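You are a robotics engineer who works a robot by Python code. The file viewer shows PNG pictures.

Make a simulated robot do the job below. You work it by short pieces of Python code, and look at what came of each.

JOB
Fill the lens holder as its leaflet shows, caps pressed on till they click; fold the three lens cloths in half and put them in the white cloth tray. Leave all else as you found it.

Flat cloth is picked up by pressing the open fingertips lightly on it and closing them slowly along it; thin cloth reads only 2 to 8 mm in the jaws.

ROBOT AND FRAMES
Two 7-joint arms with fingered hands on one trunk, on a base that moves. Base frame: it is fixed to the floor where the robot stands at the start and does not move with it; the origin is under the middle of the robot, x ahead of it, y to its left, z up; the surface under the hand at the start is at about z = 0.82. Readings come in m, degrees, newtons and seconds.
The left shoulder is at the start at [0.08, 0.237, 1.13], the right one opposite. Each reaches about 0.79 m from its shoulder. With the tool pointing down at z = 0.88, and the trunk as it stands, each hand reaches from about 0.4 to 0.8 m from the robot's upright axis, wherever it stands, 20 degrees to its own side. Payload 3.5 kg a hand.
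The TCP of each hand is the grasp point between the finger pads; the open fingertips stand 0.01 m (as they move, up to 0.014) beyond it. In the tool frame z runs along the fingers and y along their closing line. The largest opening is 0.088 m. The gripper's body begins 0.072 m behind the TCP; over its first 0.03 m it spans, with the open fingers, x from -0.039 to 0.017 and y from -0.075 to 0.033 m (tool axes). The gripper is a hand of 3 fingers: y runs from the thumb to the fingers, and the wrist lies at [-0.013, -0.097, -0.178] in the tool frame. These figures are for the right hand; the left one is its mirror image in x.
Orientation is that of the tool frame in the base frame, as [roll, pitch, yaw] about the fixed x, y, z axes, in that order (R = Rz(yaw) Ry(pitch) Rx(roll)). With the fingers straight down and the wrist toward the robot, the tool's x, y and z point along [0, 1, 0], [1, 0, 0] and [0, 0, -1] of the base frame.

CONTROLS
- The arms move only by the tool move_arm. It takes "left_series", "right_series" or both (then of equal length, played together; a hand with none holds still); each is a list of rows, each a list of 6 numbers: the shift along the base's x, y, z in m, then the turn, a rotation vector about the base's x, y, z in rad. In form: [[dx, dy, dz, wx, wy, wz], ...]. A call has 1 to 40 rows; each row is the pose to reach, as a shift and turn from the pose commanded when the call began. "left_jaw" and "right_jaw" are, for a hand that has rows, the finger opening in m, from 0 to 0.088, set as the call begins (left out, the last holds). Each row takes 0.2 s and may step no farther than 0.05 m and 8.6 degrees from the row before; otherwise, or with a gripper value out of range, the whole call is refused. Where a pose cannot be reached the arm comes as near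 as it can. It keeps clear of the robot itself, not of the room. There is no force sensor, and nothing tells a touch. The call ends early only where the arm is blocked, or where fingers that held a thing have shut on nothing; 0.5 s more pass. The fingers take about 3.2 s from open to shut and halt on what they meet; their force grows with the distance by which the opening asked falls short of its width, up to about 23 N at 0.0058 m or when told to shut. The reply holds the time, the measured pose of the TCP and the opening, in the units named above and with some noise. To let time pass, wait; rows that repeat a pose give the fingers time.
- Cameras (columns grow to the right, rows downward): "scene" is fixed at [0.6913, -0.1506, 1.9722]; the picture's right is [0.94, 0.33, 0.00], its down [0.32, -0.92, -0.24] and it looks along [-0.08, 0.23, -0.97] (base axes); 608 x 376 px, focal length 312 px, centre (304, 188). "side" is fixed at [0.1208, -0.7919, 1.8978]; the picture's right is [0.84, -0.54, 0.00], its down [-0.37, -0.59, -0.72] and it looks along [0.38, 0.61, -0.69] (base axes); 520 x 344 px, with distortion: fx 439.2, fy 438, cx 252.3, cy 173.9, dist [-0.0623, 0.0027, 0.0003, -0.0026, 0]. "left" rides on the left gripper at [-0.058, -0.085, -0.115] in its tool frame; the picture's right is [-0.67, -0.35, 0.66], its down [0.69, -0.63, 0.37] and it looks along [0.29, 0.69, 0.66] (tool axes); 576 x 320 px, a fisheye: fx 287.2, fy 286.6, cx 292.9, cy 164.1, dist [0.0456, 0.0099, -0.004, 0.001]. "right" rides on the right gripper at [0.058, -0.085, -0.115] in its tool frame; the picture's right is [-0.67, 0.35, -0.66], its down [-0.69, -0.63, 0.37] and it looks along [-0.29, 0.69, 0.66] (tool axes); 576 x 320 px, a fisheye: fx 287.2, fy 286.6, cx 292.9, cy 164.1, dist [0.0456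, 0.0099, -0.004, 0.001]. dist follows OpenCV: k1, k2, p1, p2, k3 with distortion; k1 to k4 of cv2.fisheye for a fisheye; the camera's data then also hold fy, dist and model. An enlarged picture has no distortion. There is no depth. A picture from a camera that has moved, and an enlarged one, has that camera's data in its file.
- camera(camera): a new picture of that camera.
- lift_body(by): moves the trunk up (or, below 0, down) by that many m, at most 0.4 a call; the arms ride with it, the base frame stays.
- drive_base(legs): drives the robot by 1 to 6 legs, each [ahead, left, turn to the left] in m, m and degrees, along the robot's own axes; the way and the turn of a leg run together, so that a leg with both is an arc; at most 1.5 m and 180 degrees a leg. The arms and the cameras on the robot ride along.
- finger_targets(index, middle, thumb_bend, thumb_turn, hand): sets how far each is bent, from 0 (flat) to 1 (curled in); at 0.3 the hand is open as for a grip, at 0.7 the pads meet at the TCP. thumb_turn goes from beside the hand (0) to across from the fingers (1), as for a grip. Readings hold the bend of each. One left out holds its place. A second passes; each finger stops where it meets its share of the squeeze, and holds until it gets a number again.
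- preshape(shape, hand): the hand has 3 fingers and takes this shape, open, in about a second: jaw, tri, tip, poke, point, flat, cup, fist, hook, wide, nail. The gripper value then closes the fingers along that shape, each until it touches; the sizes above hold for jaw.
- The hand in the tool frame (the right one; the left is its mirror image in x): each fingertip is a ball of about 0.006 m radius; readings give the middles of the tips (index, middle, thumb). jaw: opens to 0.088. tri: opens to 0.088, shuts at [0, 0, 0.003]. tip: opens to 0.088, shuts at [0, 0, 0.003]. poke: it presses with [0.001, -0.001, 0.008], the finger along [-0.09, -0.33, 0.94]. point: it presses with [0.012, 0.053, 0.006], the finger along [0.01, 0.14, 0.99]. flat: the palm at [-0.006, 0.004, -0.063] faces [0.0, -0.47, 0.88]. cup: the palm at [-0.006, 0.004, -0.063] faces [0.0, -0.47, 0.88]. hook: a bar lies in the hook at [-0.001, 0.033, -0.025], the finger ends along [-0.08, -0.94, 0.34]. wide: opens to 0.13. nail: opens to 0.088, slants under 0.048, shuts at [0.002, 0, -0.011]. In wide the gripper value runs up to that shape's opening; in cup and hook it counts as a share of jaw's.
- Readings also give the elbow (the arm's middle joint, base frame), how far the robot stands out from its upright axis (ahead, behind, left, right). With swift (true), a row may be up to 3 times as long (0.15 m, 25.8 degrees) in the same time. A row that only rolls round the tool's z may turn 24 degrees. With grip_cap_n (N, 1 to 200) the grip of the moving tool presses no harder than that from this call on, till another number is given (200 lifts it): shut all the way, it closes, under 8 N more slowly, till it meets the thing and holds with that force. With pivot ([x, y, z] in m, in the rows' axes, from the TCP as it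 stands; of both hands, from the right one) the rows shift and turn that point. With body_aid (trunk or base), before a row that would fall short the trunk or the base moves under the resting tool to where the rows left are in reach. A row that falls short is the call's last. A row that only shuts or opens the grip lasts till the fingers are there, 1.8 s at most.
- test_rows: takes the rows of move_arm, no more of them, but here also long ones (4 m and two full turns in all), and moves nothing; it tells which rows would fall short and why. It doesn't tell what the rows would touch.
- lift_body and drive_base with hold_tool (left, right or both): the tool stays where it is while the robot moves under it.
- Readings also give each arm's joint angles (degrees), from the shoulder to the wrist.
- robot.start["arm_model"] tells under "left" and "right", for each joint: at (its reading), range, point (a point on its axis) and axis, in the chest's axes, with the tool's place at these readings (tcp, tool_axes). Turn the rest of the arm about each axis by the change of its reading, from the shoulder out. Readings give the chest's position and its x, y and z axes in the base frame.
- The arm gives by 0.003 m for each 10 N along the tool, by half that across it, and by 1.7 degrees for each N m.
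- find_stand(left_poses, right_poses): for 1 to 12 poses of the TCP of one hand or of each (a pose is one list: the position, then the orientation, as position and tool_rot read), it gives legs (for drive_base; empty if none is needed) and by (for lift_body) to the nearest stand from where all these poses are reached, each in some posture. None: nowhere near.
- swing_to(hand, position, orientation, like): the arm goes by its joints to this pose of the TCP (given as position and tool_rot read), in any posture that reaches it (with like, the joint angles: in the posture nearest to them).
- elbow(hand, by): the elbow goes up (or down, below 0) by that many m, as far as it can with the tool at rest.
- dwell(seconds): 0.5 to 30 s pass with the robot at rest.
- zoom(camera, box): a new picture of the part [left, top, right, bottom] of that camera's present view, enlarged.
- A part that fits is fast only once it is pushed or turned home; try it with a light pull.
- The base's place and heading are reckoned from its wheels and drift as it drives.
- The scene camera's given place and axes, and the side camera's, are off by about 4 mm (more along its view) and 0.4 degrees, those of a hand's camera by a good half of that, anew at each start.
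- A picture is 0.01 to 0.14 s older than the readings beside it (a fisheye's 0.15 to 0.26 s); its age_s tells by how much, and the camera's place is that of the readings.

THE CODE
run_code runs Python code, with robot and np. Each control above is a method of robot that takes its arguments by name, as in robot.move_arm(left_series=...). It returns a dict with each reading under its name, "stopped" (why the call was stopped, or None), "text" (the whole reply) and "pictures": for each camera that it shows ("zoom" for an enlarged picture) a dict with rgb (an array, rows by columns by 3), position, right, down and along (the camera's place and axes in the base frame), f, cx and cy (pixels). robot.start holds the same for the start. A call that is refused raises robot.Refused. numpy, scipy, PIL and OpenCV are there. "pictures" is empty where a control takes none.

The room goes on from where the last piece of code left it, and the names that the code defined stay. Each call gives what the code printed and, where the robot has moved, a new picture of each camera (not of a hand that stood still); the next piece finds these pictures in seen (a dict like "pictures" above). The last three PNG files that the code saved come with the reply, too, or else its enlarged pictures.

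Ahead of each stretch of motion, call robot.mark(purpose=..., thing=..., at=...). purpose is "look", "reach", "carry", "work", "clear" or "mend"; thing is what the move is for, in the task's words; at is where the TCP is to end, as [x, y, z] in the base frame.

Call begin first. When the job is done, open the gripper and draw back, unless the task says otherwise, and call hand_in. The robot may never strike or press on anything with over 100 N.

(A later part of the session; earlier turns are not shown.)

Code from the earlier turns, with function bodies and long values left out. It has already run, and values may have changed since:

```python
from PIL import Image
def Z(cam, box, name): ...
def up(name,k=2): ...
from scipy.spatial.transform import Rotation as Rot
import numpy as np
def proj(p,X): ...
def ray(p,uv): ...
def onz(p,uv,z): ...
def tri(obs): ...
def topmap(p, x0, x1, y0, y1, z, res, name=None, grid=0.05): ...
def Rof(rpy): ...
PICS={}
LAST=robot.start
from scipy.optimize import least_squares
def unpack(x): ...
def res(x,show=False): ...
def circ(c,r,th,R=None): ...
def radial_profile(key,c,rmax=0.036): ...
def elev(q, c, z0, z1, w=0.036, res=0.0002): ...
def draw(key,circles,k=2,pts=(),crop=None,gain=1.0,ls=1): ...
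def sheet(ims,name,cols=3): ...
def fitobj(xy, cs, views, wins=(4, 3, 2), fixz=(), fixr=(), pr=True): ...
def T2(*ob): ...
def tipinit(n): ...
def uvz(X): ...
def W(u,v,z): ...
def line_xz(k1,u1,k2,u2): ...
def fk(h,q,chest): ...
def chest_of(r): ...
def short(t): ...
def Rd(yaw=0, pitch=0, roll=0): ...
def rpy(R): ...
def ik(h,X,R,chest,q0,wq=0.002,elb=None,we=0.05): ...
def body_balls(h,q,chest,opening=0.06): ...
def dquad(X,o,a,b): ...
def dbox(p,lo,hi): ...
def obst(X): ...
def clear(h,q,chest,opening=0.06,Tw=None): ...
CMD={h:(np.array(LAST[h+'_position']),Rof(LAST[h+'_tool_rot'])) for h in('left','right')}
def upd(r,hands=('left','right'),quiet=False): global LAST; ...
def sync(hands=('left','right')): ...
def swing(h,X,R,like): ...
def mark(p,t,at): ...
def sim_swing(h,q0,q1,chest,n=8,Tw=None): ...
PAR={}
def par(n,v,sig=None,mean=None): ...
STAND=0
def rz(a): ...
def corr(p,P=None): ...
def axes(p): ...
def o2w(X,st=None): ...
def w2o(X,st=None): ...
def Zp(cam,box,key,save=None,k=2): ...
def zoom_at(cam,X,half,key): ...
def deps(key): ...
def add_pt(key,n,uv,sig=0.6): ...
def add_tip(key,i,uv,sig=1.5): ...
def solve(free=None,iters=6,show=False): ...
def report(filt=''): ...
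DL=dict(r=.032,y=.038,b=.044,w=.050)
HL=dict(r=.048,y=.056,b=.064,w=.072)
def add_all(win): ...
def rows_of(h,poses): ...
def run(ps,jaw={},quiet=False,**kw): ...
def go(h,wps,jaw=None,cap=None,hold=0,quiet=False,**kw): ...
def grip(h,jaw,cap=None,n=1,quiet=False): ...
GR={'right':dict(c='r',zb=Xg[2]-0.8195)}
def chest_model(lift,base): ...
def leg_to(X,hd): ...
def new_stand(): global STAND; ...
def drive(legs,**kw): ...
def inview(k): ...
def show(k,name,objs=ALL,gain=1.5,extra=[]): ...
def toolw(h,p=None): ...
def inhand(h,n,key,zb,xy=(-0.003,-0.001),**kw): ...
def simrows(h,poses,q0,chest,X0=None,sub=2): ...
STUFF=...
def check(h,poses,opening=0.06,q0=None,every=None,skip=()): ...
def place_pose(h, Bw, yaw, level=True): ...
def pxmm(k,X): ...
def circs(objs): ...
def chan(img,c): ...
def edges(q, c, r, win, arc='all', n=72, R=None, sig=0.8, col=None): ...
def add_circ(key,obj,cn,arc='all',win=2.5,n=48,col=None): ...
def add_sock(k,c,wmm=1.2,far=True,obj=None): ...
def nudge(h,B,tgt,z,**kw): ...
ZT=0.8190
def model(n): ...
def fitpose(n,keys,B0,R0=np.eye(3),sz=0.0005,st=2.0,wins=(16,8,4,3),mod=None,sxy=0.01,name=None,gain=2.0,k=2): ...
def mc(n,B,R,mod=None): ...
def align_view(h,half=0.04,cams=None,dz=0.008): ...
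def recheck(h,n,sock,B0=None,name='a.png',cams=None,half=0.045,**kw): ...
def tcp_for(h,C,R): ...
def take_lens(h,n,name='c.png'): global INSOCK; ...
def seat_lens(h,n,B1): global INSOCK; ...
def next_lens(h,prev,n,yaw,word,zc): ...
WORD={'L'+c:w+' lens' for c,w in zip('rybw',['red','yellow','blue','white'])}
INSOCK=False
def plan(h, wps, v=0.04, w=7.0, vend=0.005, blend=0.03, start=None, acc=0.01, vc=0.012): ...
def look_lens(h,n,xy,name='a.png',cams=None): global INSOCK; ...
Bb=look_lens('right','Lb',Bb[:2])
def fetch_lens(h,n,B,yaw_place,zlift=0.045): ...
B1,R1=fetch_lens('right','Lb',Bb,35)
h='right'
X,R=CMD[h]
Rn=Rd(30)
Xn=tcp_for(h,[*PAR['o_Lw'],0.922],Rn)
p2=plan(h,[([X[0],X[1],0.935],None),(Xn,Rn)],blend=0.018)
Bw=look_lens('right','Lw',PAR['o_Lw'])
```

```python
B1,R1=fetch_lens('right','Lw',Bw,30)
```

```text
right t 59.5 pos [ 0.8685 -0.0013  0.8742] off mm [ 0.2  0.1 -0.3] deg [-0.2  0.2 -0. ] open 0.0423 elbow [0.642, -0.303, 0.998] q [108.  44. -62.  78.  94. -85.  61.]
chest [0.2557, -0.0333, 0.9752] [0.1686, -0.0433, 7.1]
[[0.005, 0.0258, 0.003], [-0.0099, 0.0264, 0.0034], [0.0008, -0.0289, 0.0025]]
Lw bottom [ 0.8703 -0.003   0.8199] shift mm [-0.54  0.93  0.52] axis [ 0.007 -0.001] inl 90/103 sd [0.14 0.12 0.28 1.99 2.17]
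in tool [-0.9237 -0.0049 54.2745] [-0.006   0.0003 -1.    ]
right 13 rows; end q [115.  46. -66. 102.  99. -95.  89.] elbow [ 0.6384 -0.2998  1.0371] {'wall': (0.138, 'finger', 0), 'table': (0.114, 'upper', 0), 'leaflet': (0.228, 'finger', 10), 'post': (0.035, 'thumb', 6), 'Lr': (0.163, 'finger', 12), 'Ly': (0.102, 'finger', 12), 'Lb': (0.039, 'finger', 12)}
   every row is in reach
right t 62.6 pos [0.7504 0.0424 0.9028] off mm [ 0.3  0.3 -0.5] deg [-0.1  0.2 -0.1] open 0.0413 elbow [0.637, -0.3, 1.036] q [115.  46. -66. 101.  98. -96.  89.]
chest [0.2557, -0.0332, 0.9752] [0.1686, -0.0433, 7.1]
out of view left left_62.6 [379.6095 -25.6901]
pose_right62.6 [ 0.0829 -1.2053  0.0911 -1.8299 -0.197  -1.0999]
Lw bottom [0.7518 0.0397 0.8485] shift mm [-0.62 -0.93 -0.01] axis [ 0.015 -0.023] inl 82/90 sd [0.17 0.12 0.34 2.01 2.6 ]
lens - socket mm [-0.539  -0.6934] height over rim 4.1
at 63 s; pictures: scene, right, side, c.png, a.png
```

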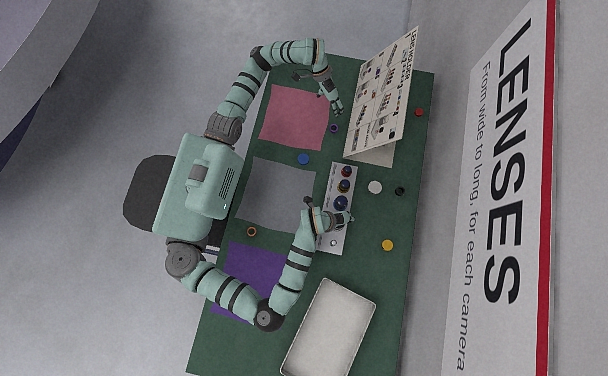

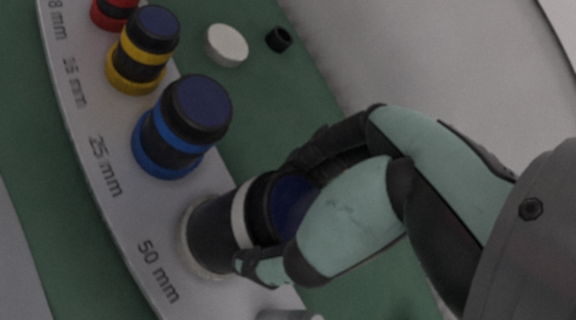

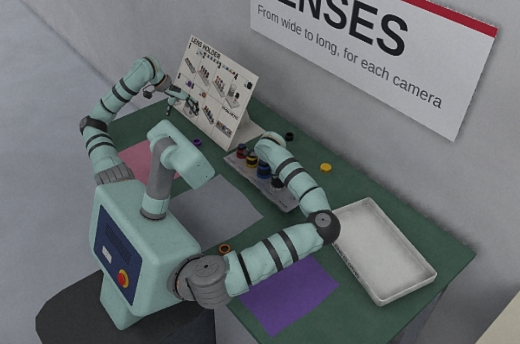

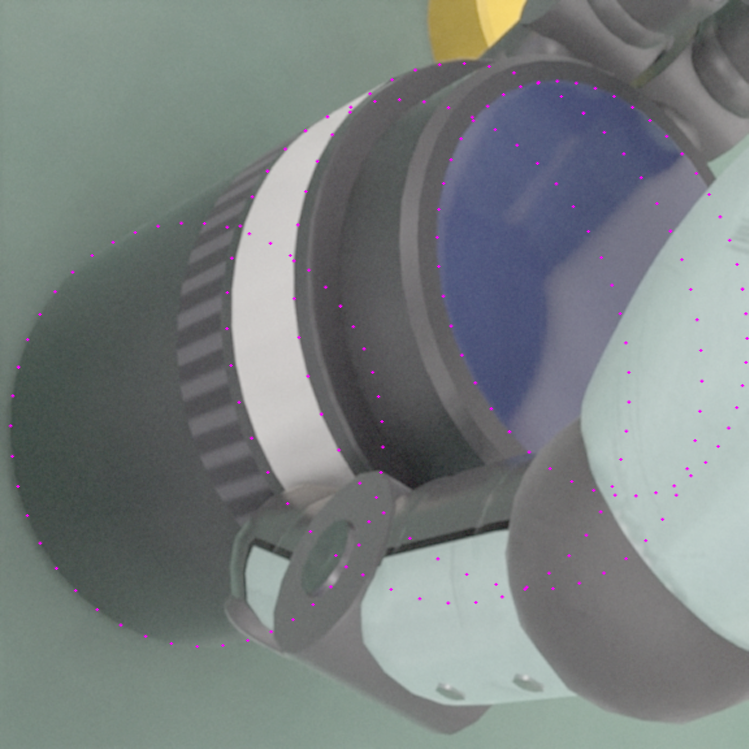

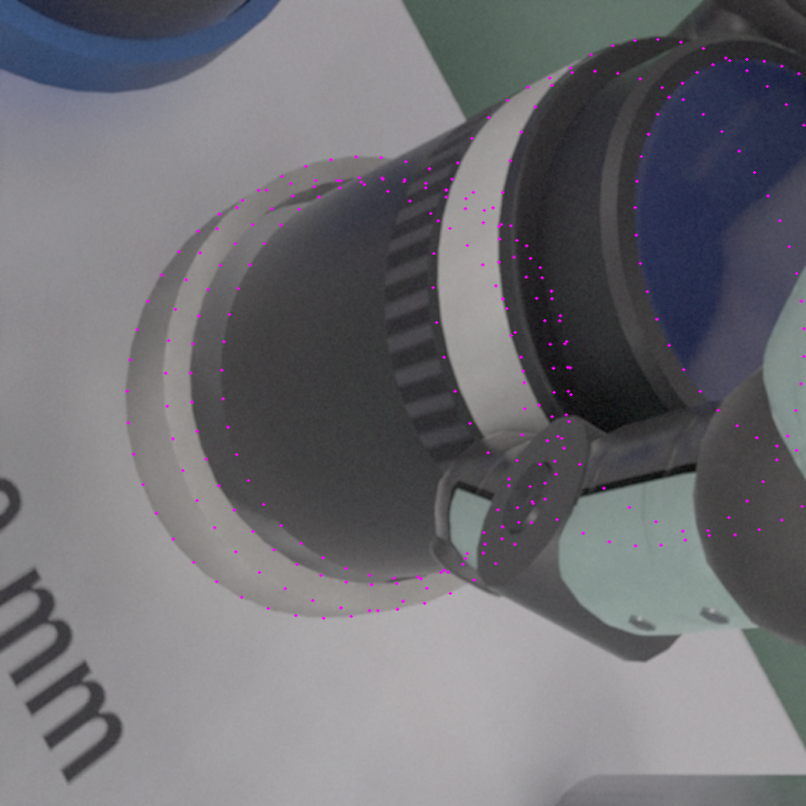

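```python
h='right'; X0=nudge(h,B1,PAR['o_Sw'],0.8455); X1=nudge(h,B1,PAR['o_Sw'],0.8325-0.0005)
go(h,[(X0,None),(X1,None)],v=0.005,vend=0.003,blend=0.001); INSOCK=True
B,R=recheck(h,'Lw','w',B0=[*PAR['o_Sw'],0.8335],sz=0.002,name='b.png',half=0.05,cams=['right'])
assert LAST['right_position'][2]<0.8895
STUFF['Lw']=(*PAR['o_Sw'],.025,0.905)
X,R=CMD[h]; Rn=Rd(25); Xn=tcp_for(h,[*PAR['o_Cy'],0.868],Rn)
p2=plan(h,[([X[0],X[1],0.94],None),([Xn[0]-0.03,Xn[1],0.925],Rn),(Xn,Rn)],blend=0.025); qs=check(h,p2,0.06,skip=('Lw',))
check(h,p2+plan(h,[([Xn[0],Xn[1],0.8305],None)],start=(Xn,Rn)),0.06,skip=('Lw',))
mark('clear','white lens',X+[0,0,0.05]); grip(h,DL['w']+0.014,quiet=True)
mark('reach','yellow cap',[Xn[0],Xn[1],0.8305]); run({h:p2},{h:0.062})
def look_part(h,n,xy,name='a.png',cams=None,z=None,half=0.04):
    ks=[]; z=ZT if z is None else z
    for cam in cams or [h]:
        k='%s_%s_k'%(cam,LAST['time'])
        if zoom_at(cam,[*xy,z+0.006],half,k) is not None: ks.append(k)
    B,R=fitpose(n,ks,[*xy,z],st=0.1,sz=0.0003,name=name,k=1.3); X,R=toolw(h); print('in tool',R.T@(B-X)); return B
Bc=look_part(h,'Cy',PAR['o_Cy'],cams=['right','side'])
```

```text
nudge mm [ 0.5385  0.6938 -3.0194]
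nudge mm [  0.5385   0.6938 -16.5194]
right t 63.9 pos [0.7503 0.043  0.8879] off mm [-0.4  0.2  1.2] deg [-0.1  0.2 -0.1] open 0.0413 elbow [0.639, -0.3, 1.027] q [114.  46. -67. 102.  96. -94.  89.]
chest [0.2552, -0.0333, 0.9753] [0.1686, -0.0433, 7.1]
pose_right63.9 [ 0.1903 -0.7034  0.1235 -0.9699 -0.3634 -0.63  ]
Lw bottom [0.7547 0.0401 0.8329] shift mm [ 2.42 -0.31 -0.6 ] axis [-0.013 -0.004] inl 59/75 sd [0.48 0.49 0.63 6.96 6.46]
lens - socket mm [ 2.4156 -0.3073] height over rim -11.5
right 17 rows; end q [114.  26. -62.  39.  91. -77.  43.] elbow [ 0.6398 -0.199   1.0029] {'wall': (0.055, 'finger', 16), 'table': (0.095, 'palm', 16), 'leaflet': (0.227, 'finger', 0), 'post': (0.055, 'thumb', 0), 'Lr': (0.162, 'finger', 0), 'Ly': (0.101, 'finger', 0), 'Lb': (0.038, 'finger', 0)}
   every row is in reach
right 21 rows; end q [110.  26. -63.  41.  88. -73.  43.] elbow [ 0.6418 -0.2052  0.9829] {'wall': (0.055, 'finger', 16), 'table': (0.058, 'palm', 20), 'leaflet': (0.227, 'finger', 0), 'post': (0.055, 'thumb', 0), 'Lr': (0.162, 'finger', 0), 'Ly': (0.101, 'finger', 0), 'Lb': (0.038, 'finger', 0)}
   every row is in reach
right t 69.8 pos [0.948  0.0307 0.8676] off mm [ 0.6  0.3 -0.4] deg [-0.3  0.1  0.1] open 0.064 elbow [0.639, -0.199, 1.001] q [113.  26. -61.  39.  90. -78.  42.]
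chest [0.2557, -0.033, 0.9752] [0.1686, -0.0433, 7.1]
Cy bottom [0.949  0.0288 0.8192] shift mm [-0.82  0.94  0.24] axis [-0.  0.] inl 46/76 sd [0.2  0.1  0.26 1.74 1.74]
in tool [-0.0007 -0.0008  0.0484]
at 70 s; pictures: scene, right, side, b.png, a.png
```

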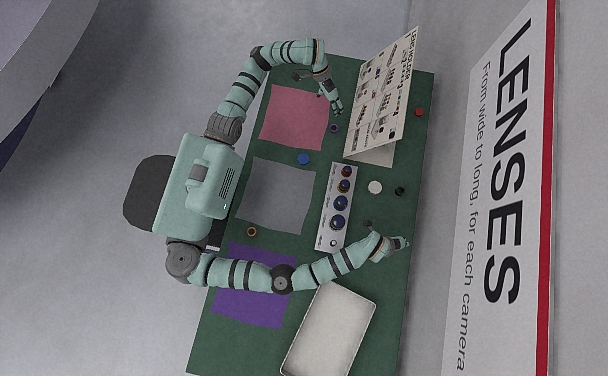

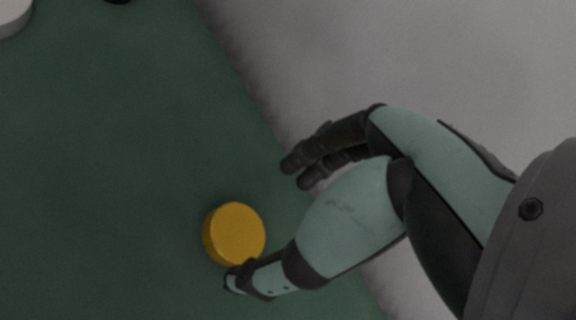

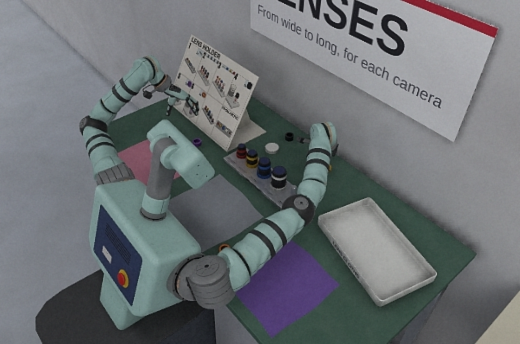

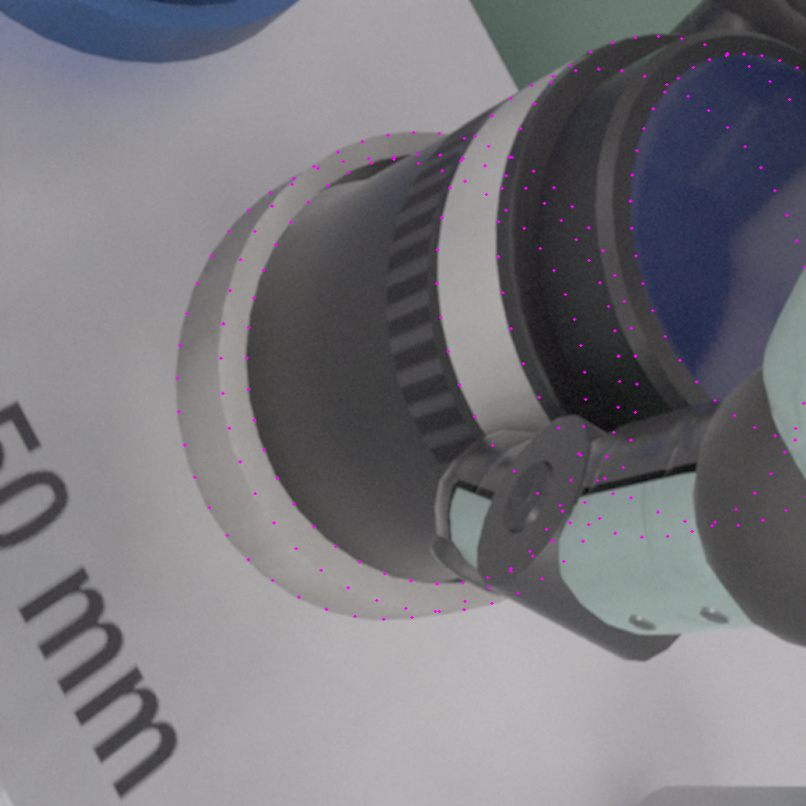

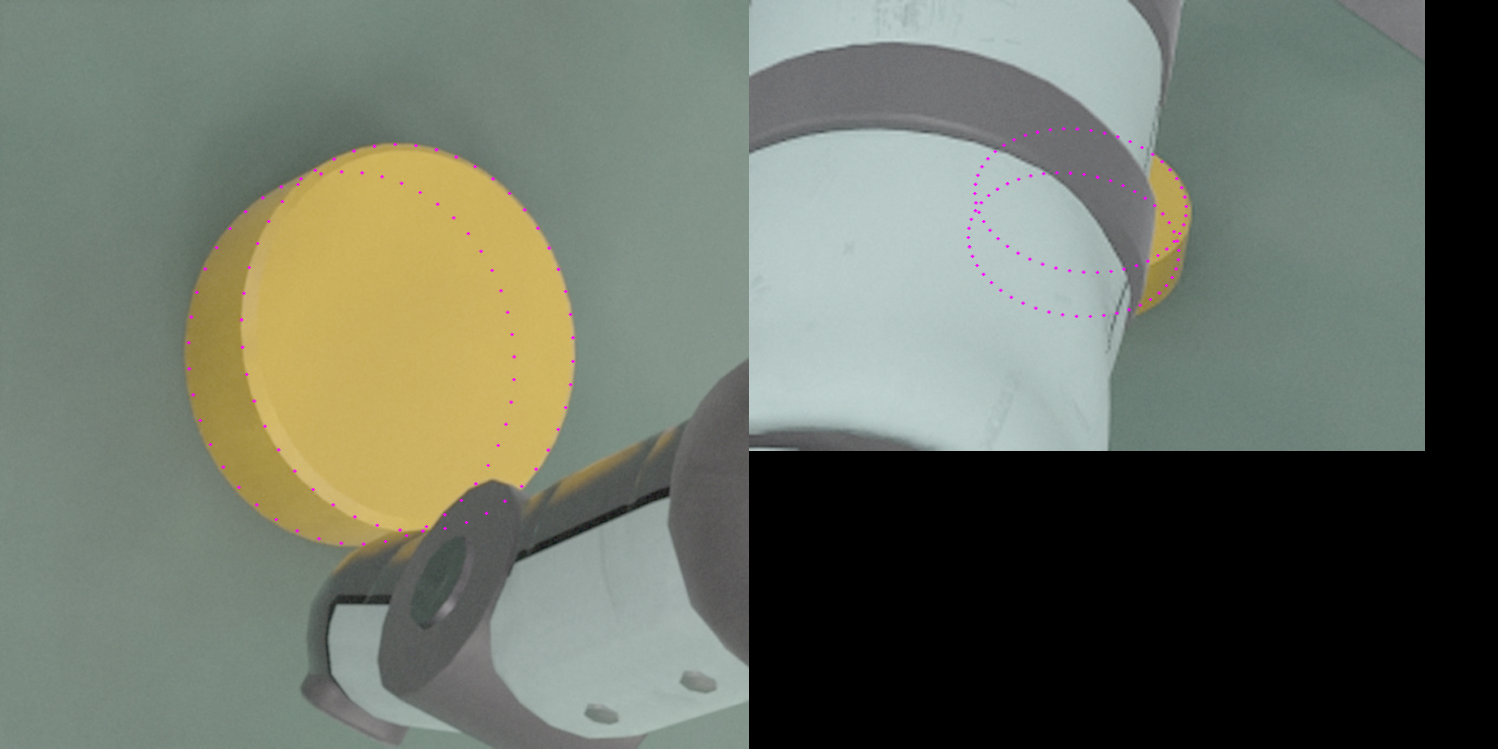

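```python
LH={}
def measure_lens(c,cams=('scene','side','left'),name=None):
    global INSOCK
    INSOCK=True; ks=[]
    for cam in cams:
        k='%s_%s_L%s'%(cam,LAST['time'],c)
        if zoom_at(cam,[*PAR['o_S'+c],0.8326+HL[c]*.55],0.045,k) is not None: ks.append(k)
    hk=[k for k in ks if PICS[k]['cam'] in('left','right')]
    for k in hk: deps(k)
    if hk:
        for wmm in(2,1):
            for k in hk: add_sock(k,c,wmm,far=False)
            solve(free=['pose_'+PICS[k]['pose'] for k in hk],iters=4)
    B,R=fitpose('L'+c,ks,[*PAR['o_S'+c],0.8335],sz=0.001,st=0.15,sxy=0.002); LH[c]=B+R[:,2]*HL[c]; print(c,'top',LH[c],'off',(B[:2]-PAR['o_S'+c])*1000)
    return [draw(k,mc('L'+c,B,R),k=0.7,gain=1.6) for k in ks]
ims=[]
for c in 'rybw': ims+=measure_lens(c)
sheet(ims,'b.png',3)
_model=model
def model(n):
    if n[0]=='C': c=n[1]; return [(0.0,DL[c]/2+.0005,(-85,85),(c,1)),(0.0114,DL[c]/2+.0005,(95,265),(c,1))]
    return _model(n)
def take_flat(h,n,B,z,cap=20,jaw=None):
    Rn=CMD[h][1]; off=np.array(LAST[h+'_position'])-CMD[h][0]
    Xn=tcp_for(h,[*B[:2],z],Rn)-off; D=DL[n[1]]+0.001 if n[0]=='C' else 0.033
    mark('reach',WORD[n],Xn); go(h,[(Xn,None)],v=0.015,vend=0.004,jaw=jaw or D+0.014)
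    grip(h,0.0,cap=cap); print(LAST[h+'_fingertips'])
    X,R=toolw(h); k='g_%s'%LAST['time']; zoom_at(h,X-[0,0,0.005],0.035,k)
    return inhand(h,n,k,X[2]-ZT-0.0002,xy=(-0.0015,0),name='a.png',k=1.6,st=1.0)
take_flat('right','Cy',Bc,0.8305)
```

```text
Lr bottom [0.7277 0.2378 0.8334] shift mm [ 0.02 -1.1  -0.14] axis [ 0.001 -0.002] inl 339/385 sd [0.11 0.11 0.05 2.29 2.27]
r top [0.7278 0.2378 0.8804] off [ 0.0187 -1.1008]
Ly bottom [0.7352 0.1791 0.8333] shift mm [ 0.18 -0.23 -0.15] axis [ 0.001 -0.002] inl 340/380 sd [0.12 0.12 0.04 2.13 2.16]
y top [0.7353 0.1791 0.8883] off [ 0.1793 -0.2272]
Lb bottom [0.7425 0.1131 0.8334] shift mm [-0.61 -0.74 -0.14] axis [ 0.001 -0.   ] inl 304/339 sd [0.13 0.14 0.05 2.09 2.1 ]
b top [0.7426 0.1131 0.8964] off [-0.6073 -0.7422]
out of view left left_69.8_Lw [374.8739 -32.9054]
Lw bottom [0.7526 0.0398 0.8334] shift mm [ 0.31 -0.61 -0.14] axis [-0.     0.001] inl 233/251 sd [0.16 0.15 0.11 2.26 2.3 ]
w top [0.7526 0.0399 0.9044] off [ 0.3143 -0.6106]
right t 71.1 pos [0.9465 0.0308 0.8304] off mm [ 0.4 -0.2 -0.5] deg [-0.3  0.1  0.1] open 0.0528 elbow [0.641, -0.207, 0.98] q [110.  26. -62.  42.  87. -74.  44.]
chest [0.2558, -0.033, 0.9752] [0.1686, -0.0433, 7.1]
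right t 72.8 pos [0.9465 0.0308 0.8308] off mm [ 0.4 -0.2 -0.1] deg [-0.3  0.1  0.1] open 0.0287 elbow [0.641, -0.207, 0.981] q [110.  26. -62.  42.  87. -74.  44.]
chest [0.2557, -0.0331, 0.9752] [0.1686, -0.0433, 7.1]
[[0.0052, 0.0207, 0.0033], [-0.0101, 0.021, 0.0038], [-0.0001, -0.0231, 0.0024]]
Cy bottom [0.9495 0.0281 0.8193] shift mm [ 0.83 -0.52  0.06] axis [-0.003  0.002] inl 37/40 sd [ 0.42  0.12  0.46 15.32 11.43]
in tool [-2.3218  0.5307 11.544 ] [-0.0006 -0.006  -1.    ]
at 73 s; pictures: scene, right, side, b.png, a.png
```

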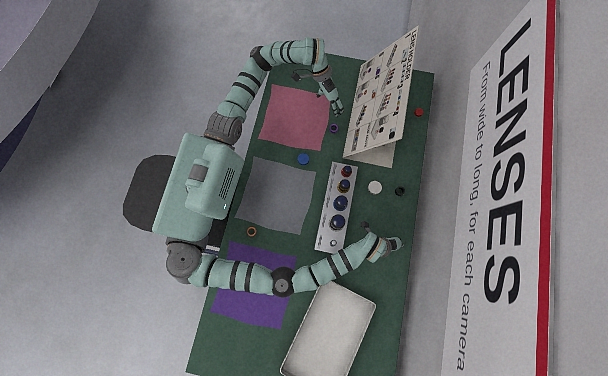

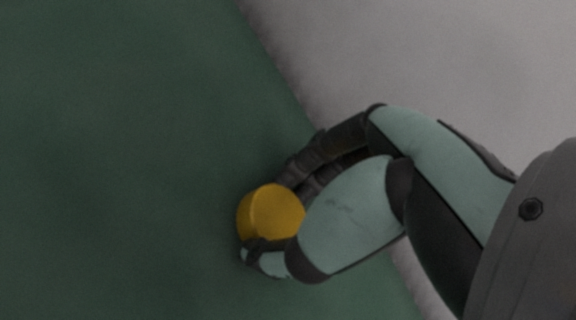

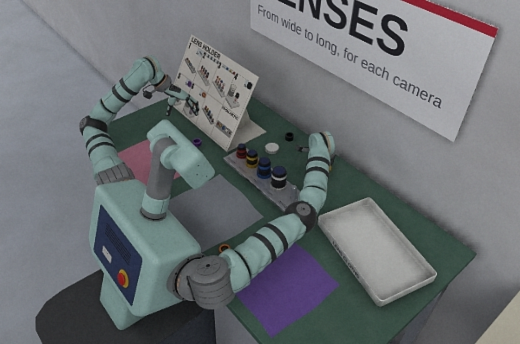

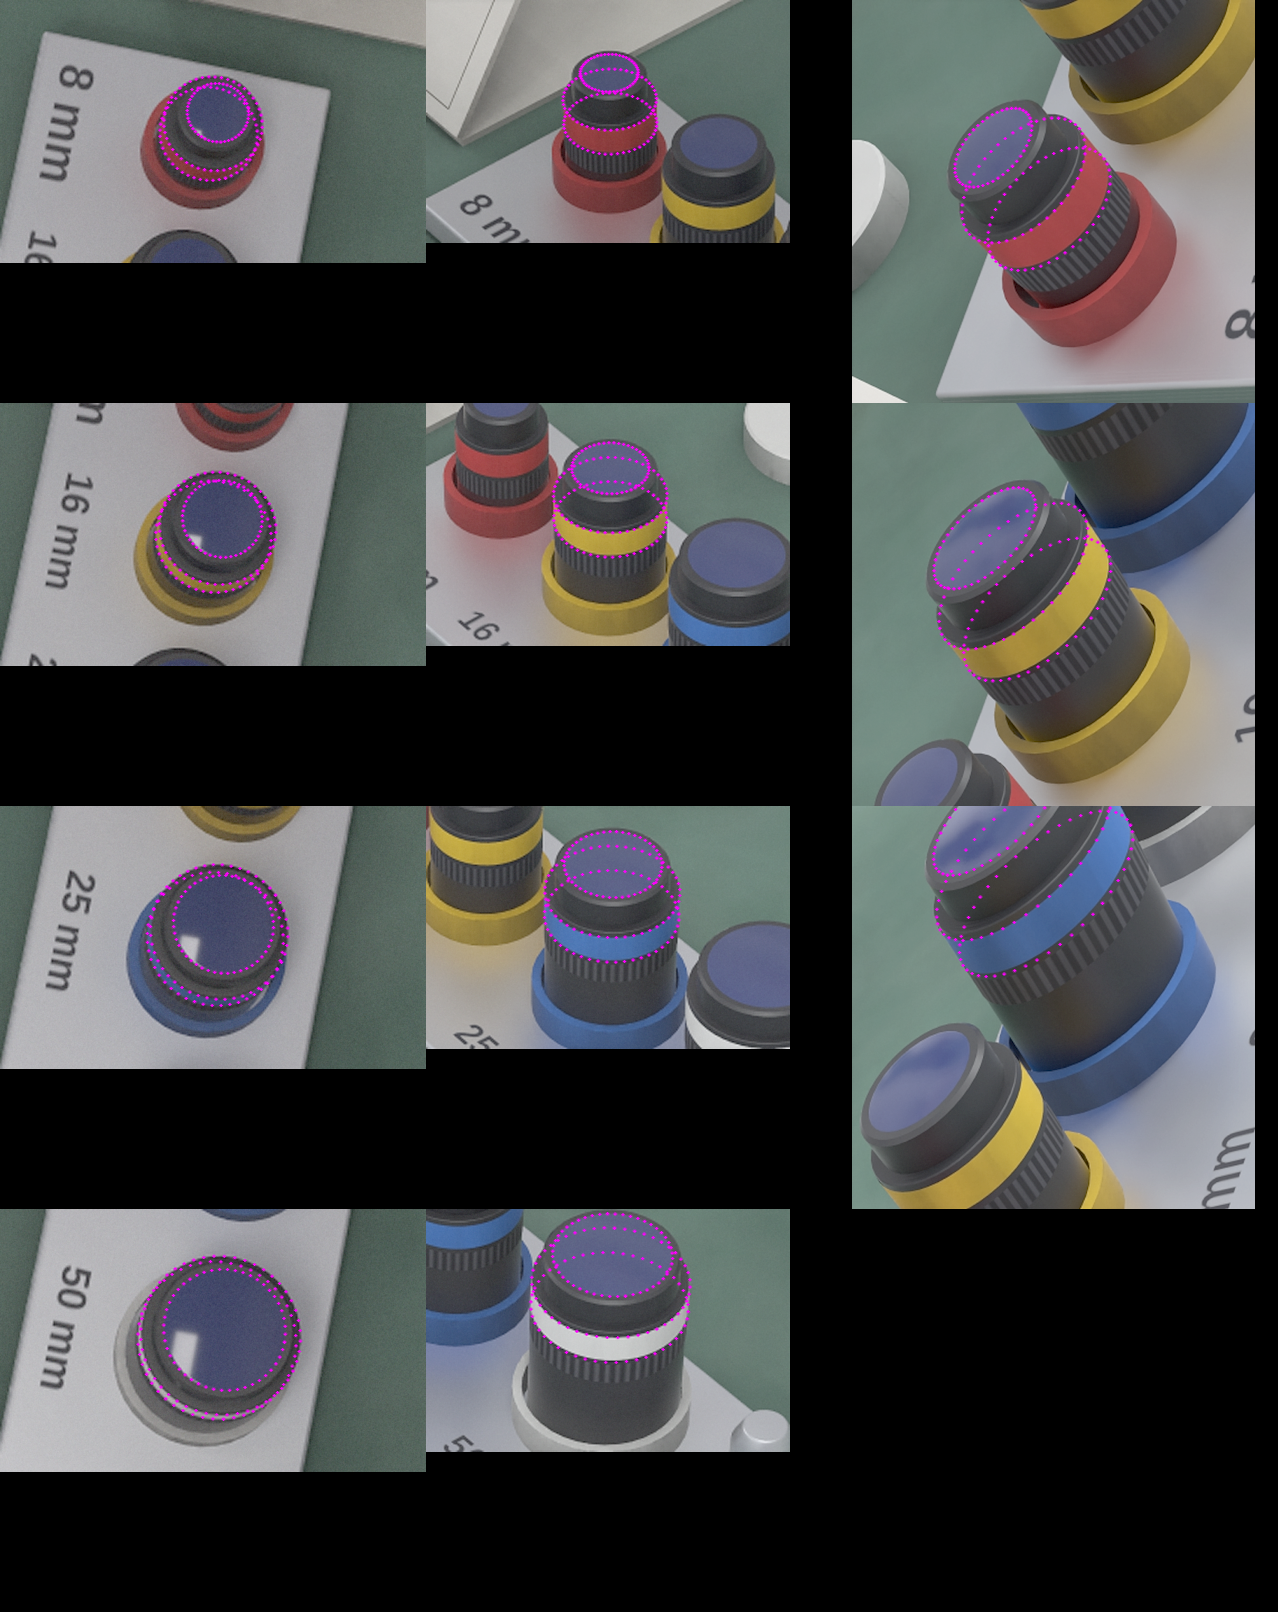

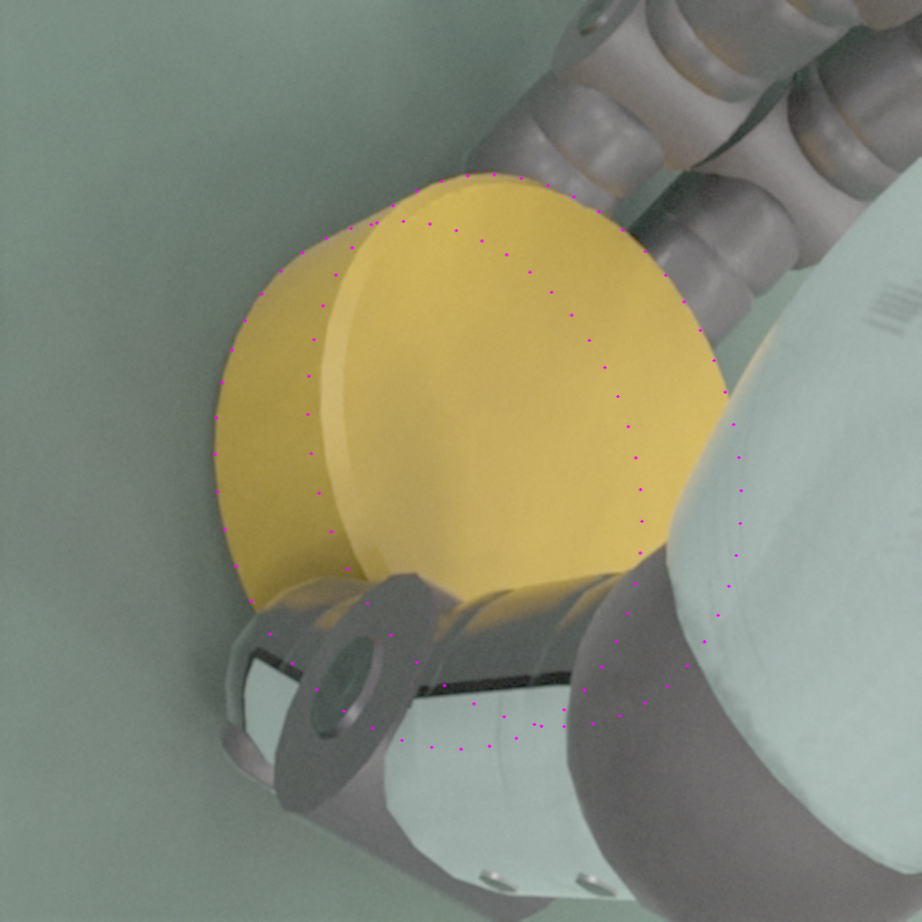

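```python
def capgeo(k,c,xy):
    q=corr(PICS[k]); x=np.array([xy[0],xy[1],DL[c]/2+.0005,0.012,0.0])
    for w in(1.5,0.8,0.5):
        ww=max(2,w*pxmm(k,[*xy,ZT])); E=[(0,)+edges(q,[x[0],x[1],ZT],x[2],ww,(-85,85),col=(c,1)),(1,)+edges(q,[x[0],x[1],ZT+x[3]],x[2],ww,(95,265),col=(c,1)),(1,)+edges(q,[x[0],x[1],ZT+x[3]],x[2],ww,(-70,70),col=('w',1))]
        f=lambda x:np.concatenate([((proj(q,circ([x[0],x[1],ZT+t*x[3]],x[2],th))-uv)*nn).sum(1) for t,th,uv,nn in E if len(th)]+[[x[4]]])
        s=least_squares(f,x,x_scale=.001,loss='cauchy',f_scale=.7); x=s.x
    print(k,c,x[:2],'dia',round(x[2]*2000,2),'h',round(x[3]*1000,2),np.median(abs(s.fun)).round(2))
capgeo('right_69.8_k','y',Bc[:2]); capgeo('g_72.8','y',[0.9495,0.0281]); capgeo('l2b','b',PAR['o_Cb']); capgeo('l1a','b',PAR['o_Cb']); capgeo('l2a','y',PAR['o_Cy'])
h='right'
def carry_cap(h,c,yaw,zup=0.94,dz=0.005,via=None):
    Xg=CMD[h][0]; Xh,Rh=place_pose(h,LH[c]+[0,0,dz],yaw,level=False); zup=max(zup,Xh[2]+0.02)
    pp=plan(h,[([Xg[0],Xg[1],Xg[2]+0.04],None)]+(via or [])+[([Xh[0]+(Xg[0]-Xh[0])*.55,Xh[1]+(Xg[1]-Xh[1])*.55,zup],None),([Xh[0],Xh[1],zup],Rh),(Xh,Rh)],vend=0.004,blend=0.02); check(h,pp,DL[c]+0.004,skip=('L'+c,))
    mark('carry',WORD['C'+c],Xh-[0,0,dz+0.01]); run({h:pp})
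carry_cap('right','y',40)
ks,B,Ro=align_view('right',0.04,dz=0.0)
INSOCK=True
for k,n in zip(ks,'ab'): Image.fromarray(draw(k,mc('Cy',B,Ro)+mc('Ly',LH['y']-[0,0,HL['y']],np.eye(3)),gain=1.6,k=1.8)).save(n+'.png')
```

```text
right_69.8_k y [0.9487 0.0288] dia 38.83 h 11.9 0.15
g_72.8 y [0.9491 0.0286] dia 37.71 h 12.78 0.5
l2b b [0.5555 0.2371] dia 44.9 h 11.85 0.01
l1a b [0.5553 0.2371] dia 44.82 h 11.99 0.01
l2a y [0.9482 0.0293] dia 38.77 h 11.9 0.24
right 18 rows; end q [119.  22. -64.  77.  94. -92.  77.] elbow [ 0.631  -0.1712  1.0259] {'wall': (0.061, 'finger', 0), 'table': (0.073, 'palm', 0), 'leaflet': (0.085, 'finger', 16), 'post': (0.09, 'fore', 0), 'Lr': (0.035, 'finger', 17), 'Lb': (0.031, 'thumb', 17), 'Lw': (0.057, 'thumb', 8)}
   every row is in reach
right t 77.5 pos [0.7315 0.1808 0.9048] off mm [-0.2 -0.3 -0.1] deg [ 0.1 -0.  -0. ] open 0.0287 elbow [0.629, -0.175, 1.031] q [120.  22. -66.  78.  95. -90.  77.]
chest [0.2549, -0.0328, 0.9761] [0.1686, -0.0433, 7.1]
at 77 s; pictures: scene, right, side, a.png, b.png
```

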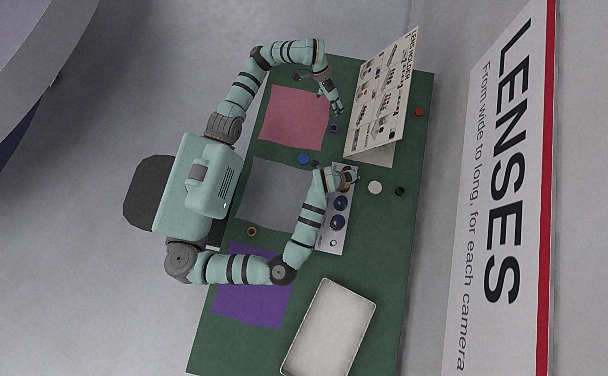

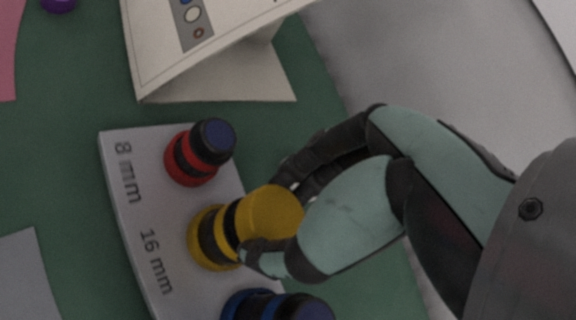

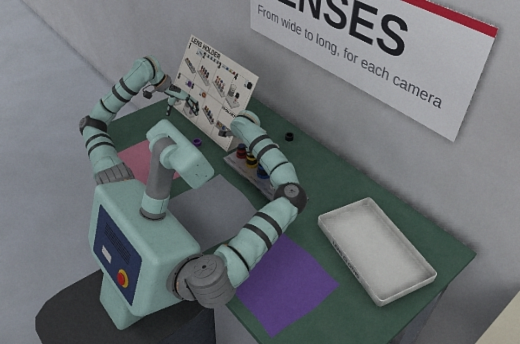

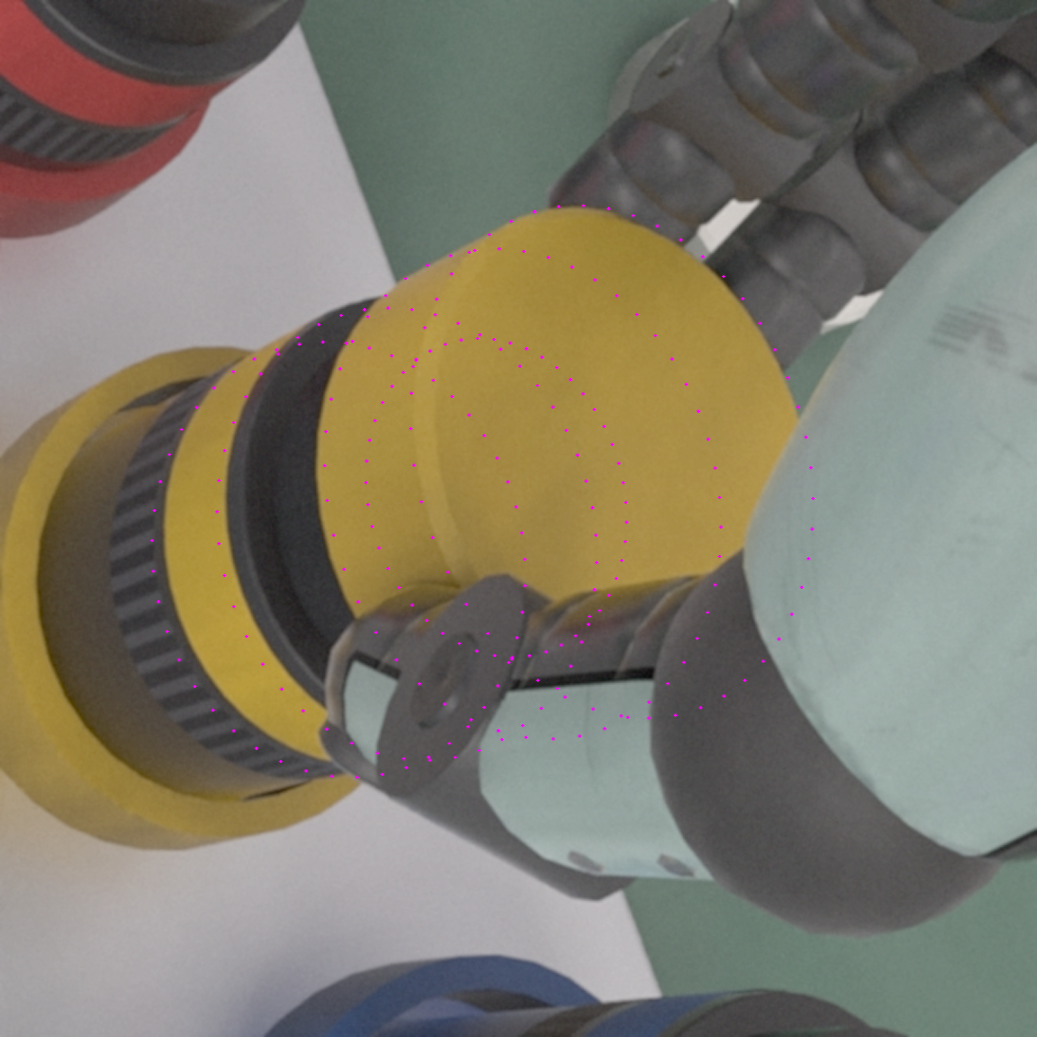

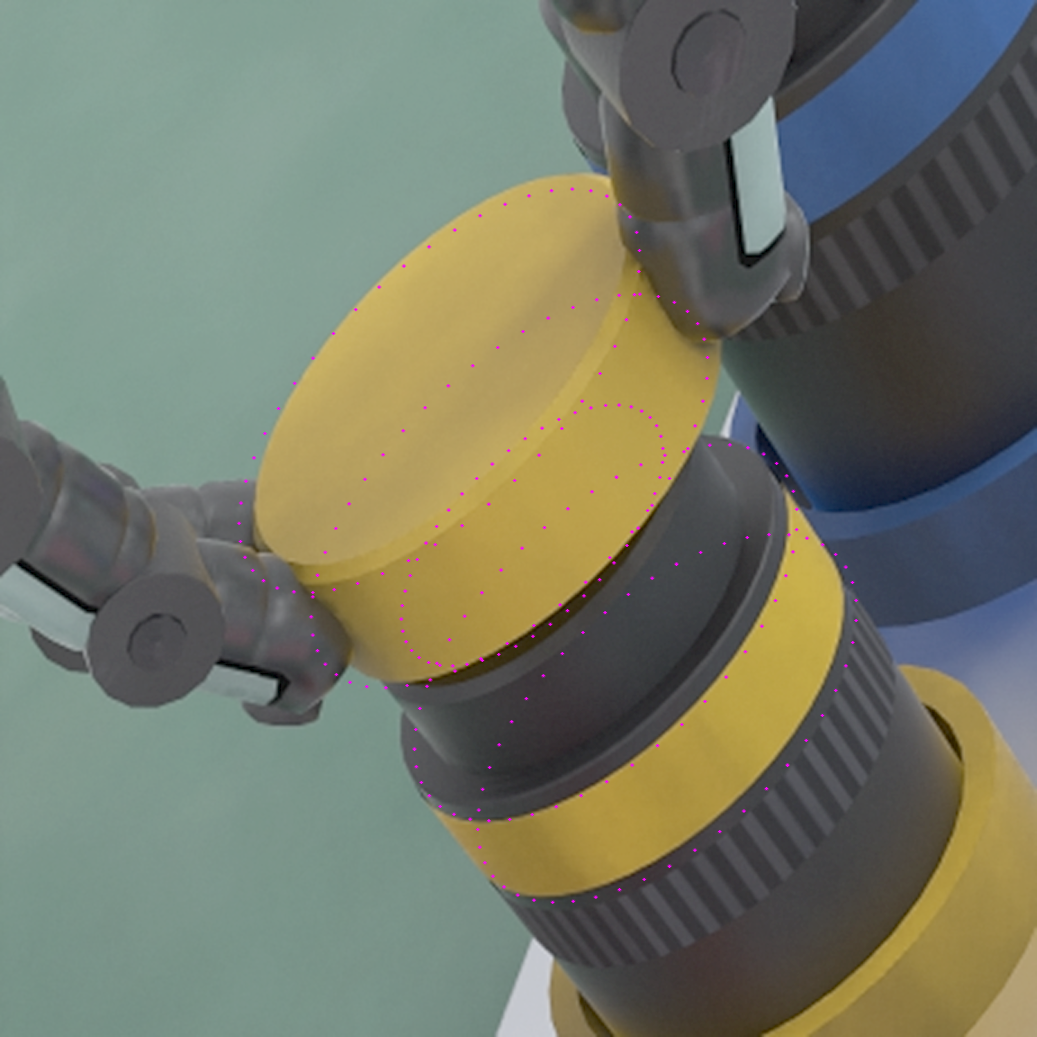

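```python
def model(n):
    if n[0]=='C': c=n[1]; r=DL[c]/2+.0004; return [(0.0,r,(-85,85),(c,1)),(0.0119,r,(95,265),(c,1))]+([(0.0119,r,(-70,70),('w',1))] if NEARTOP else [])
    return _model(n)
NEARTOP=True
def bandmodel(c): return [(HL[c]-.0228,DL[c]/2+.0002,(-75,75),(c,1)),(HL[c]-.0122,DL[c]/2+.0002,(-75,75),(c,-1))]
def capcheck(h,c,B0=None,cams=None,name='a.png',sz=0.001,st=2.0,ks=None,wins=(12,8,4,3),half=0.042):
    if ks is None: ks,B,Ro=align_view(h,half,cams,dz=-0.012)
    else:
        X,R=toolw(h); B=X+R@GR[h]['b']; Ro=Rot.align_vectors([R@GR[h]['a']],[[0,0,1.]])[0].as_matrix()
    hk=[k for k in ks if PICS[k]['cam'] in('left','right')]
    for k in hk: deps(k)
    for wmm in(2,1):
        for k in hk: add_sock(k,c,wmm,far=False)
        solve(free=['pose_'+PICS[k]['pose'] for k in hk],iters=4)
    BL,RL=fitpose('L'+c,ks,LH[c]-[0,0,HL[c]],sz=0.0002,st=0.1,sxy=0.002,mod=bandmodel(c),wins=(10,6,3))
    B1,R1=fitpose('C'+c,ks,B if B0 is None else B0,Ro,sz=sz,st=st,wins=wins)
    T=BL+RL[:,2]*HL[c]; print('cap - lens top mm',np.round((B1-T)*1000,2),'cap tilt deg',np.round(np.degrees(R1[:2,2]),1))
    sheet([draw(k,mc('C'+c,B1,R1)+mc('L'+c,BL,RL,bandmodel(c))+circs(['S'+c])[-1:],gain=1.6,k=1.5) for k in ks],name,len(ks)); return B1,R1,T
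B1,R1,T=capcheck('right','y')
```

```text
Ly bottom [0.7356 0.1789 0.8335] shift mm [ 0.29 -0.14  0.11] axis [-0. -0.] inl 82/110 sd [0.11 0.11 0.1  1.71 1.69]
Cy bottom [0.7335 0.1777 0.8929] shift mm [-1.61 -1.12 -0.3 ] axis [0.019 0.013] inl 124/147 sd [0.12 0.09 0.09 4.13 4.08]
cap - lens top mm [-2.07 -1.23  4.49] cap tilt deg [1.1 0.7]
at 77 s; pictures: a.png
```

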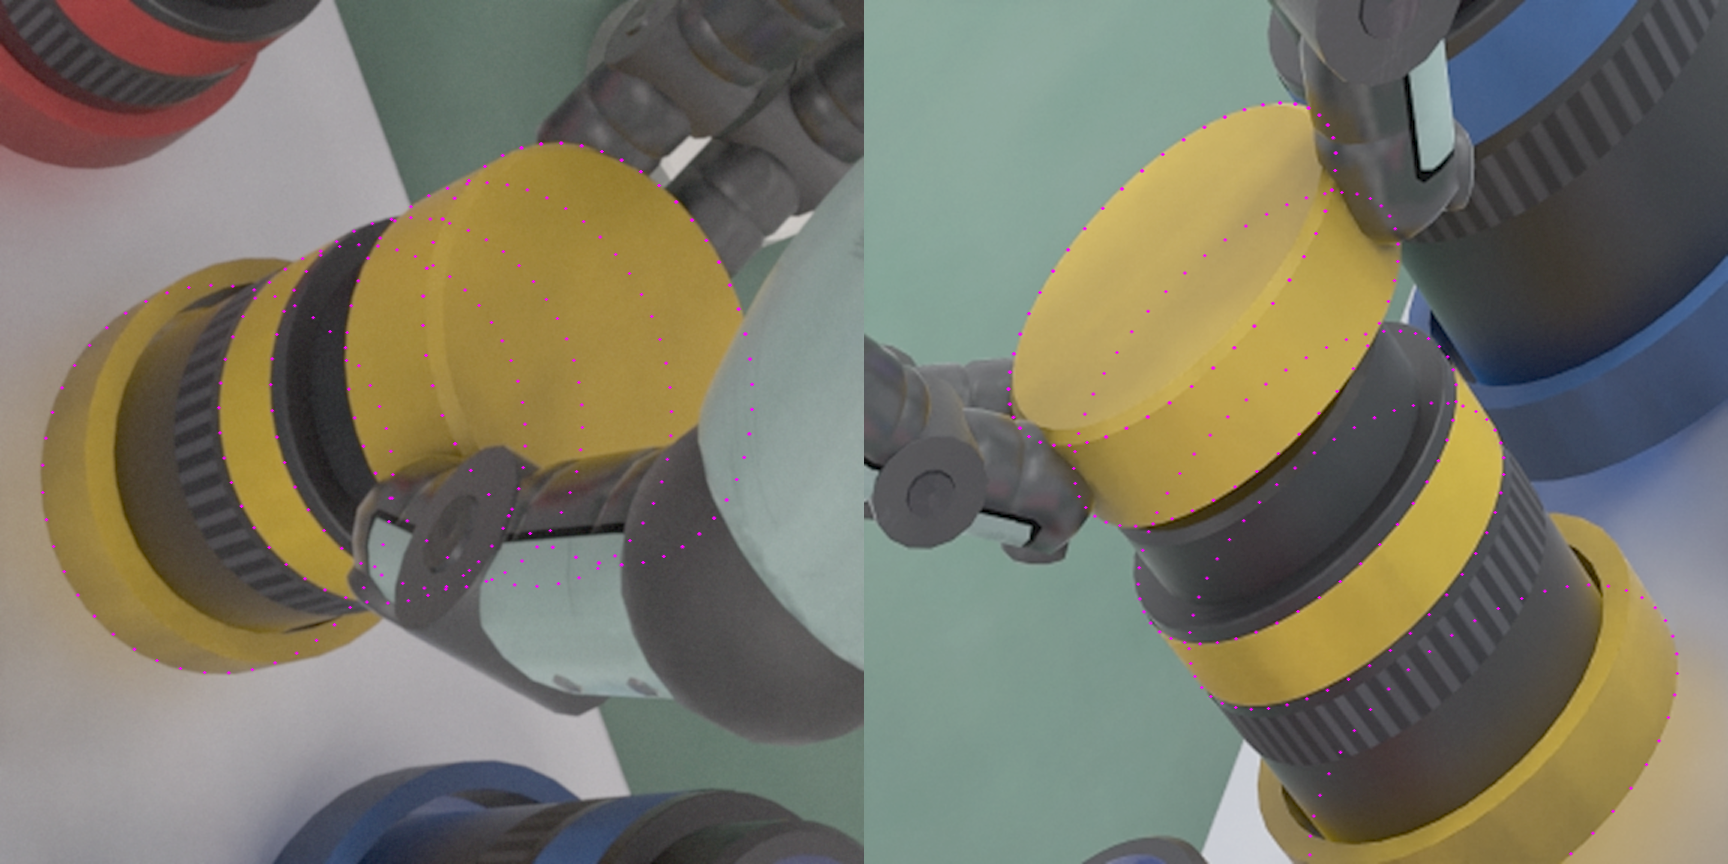

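```python
def centre_pose(h,B1,R1,T,dz,level=1.0):
    X,R=CMD[h]; a=PAR['stand_%d'%STAND][2]; Q=rz(-a); ax=np.cross(Q@R1[:,2],[0,0,1.]); dR=Rot.from_rotvec(ax*level).as_matrix()
    Xm=np.array(LAST[h+'_position']); b=w2o(B1)-Xm
    return X+(w2o(np.array(T)+[0,0,dz])-w2o(B1))+(b-dR@b),dR@R
h='right'; Xa,Ra=centre_pose(h,B1,R1,T,0.0015); Xb,_=centre_pose(h,B1,R1,T,-0.0105)
mark('work','yellow cap',Xb)
go(h,[(Xa,Ra),(Xb,Ra)],v=0.004,vend=0.003,blend=0.001,vc=0.002)
print(LAST['right_fingertips'])
B2,R2,T2_=capcheck(h,'y',sz=0.003)
```

```text
right t 78.7 pos [0.7336 0.1822 0.891 ] off mm [0.1 0.1 1.1] deg [-0.3  0.   0. ] open 0.029 elbow [0.631, -0.175, 1.022] q [118.  22. -66.  79.  92. -89.  78.]
chest [0.2541, -0.0329, 0.9763] [0.1686, -0.0433, 7.1]
[[0.0045, 0.0189, 0.0027], [-0.0101, 0.021, 0.0038], [-0.0002, -0.0229, 0.0025]]
Ly bottom [0.7362 0.1786 0.8334] shift mm [ 0.88 -0.49  0.1 ] axis [-0.  0.] inl 72/101 sd [0.12 0.12 0.11 1.71 1.71]
Cy bottom [0.7363 0.1785 0.8798] shift mm [-1.1  -1.75  0.36] axis [-0.007  0.007] inl 132/150 sd [0.12 0.09 0.09 4.37 4.15]
cap - lens top mm [ 0.16 -0.04 -8.61] cap tilt deg [-0.4  0.4]
at 79 s; pictures: scene, right, side, a.png
```

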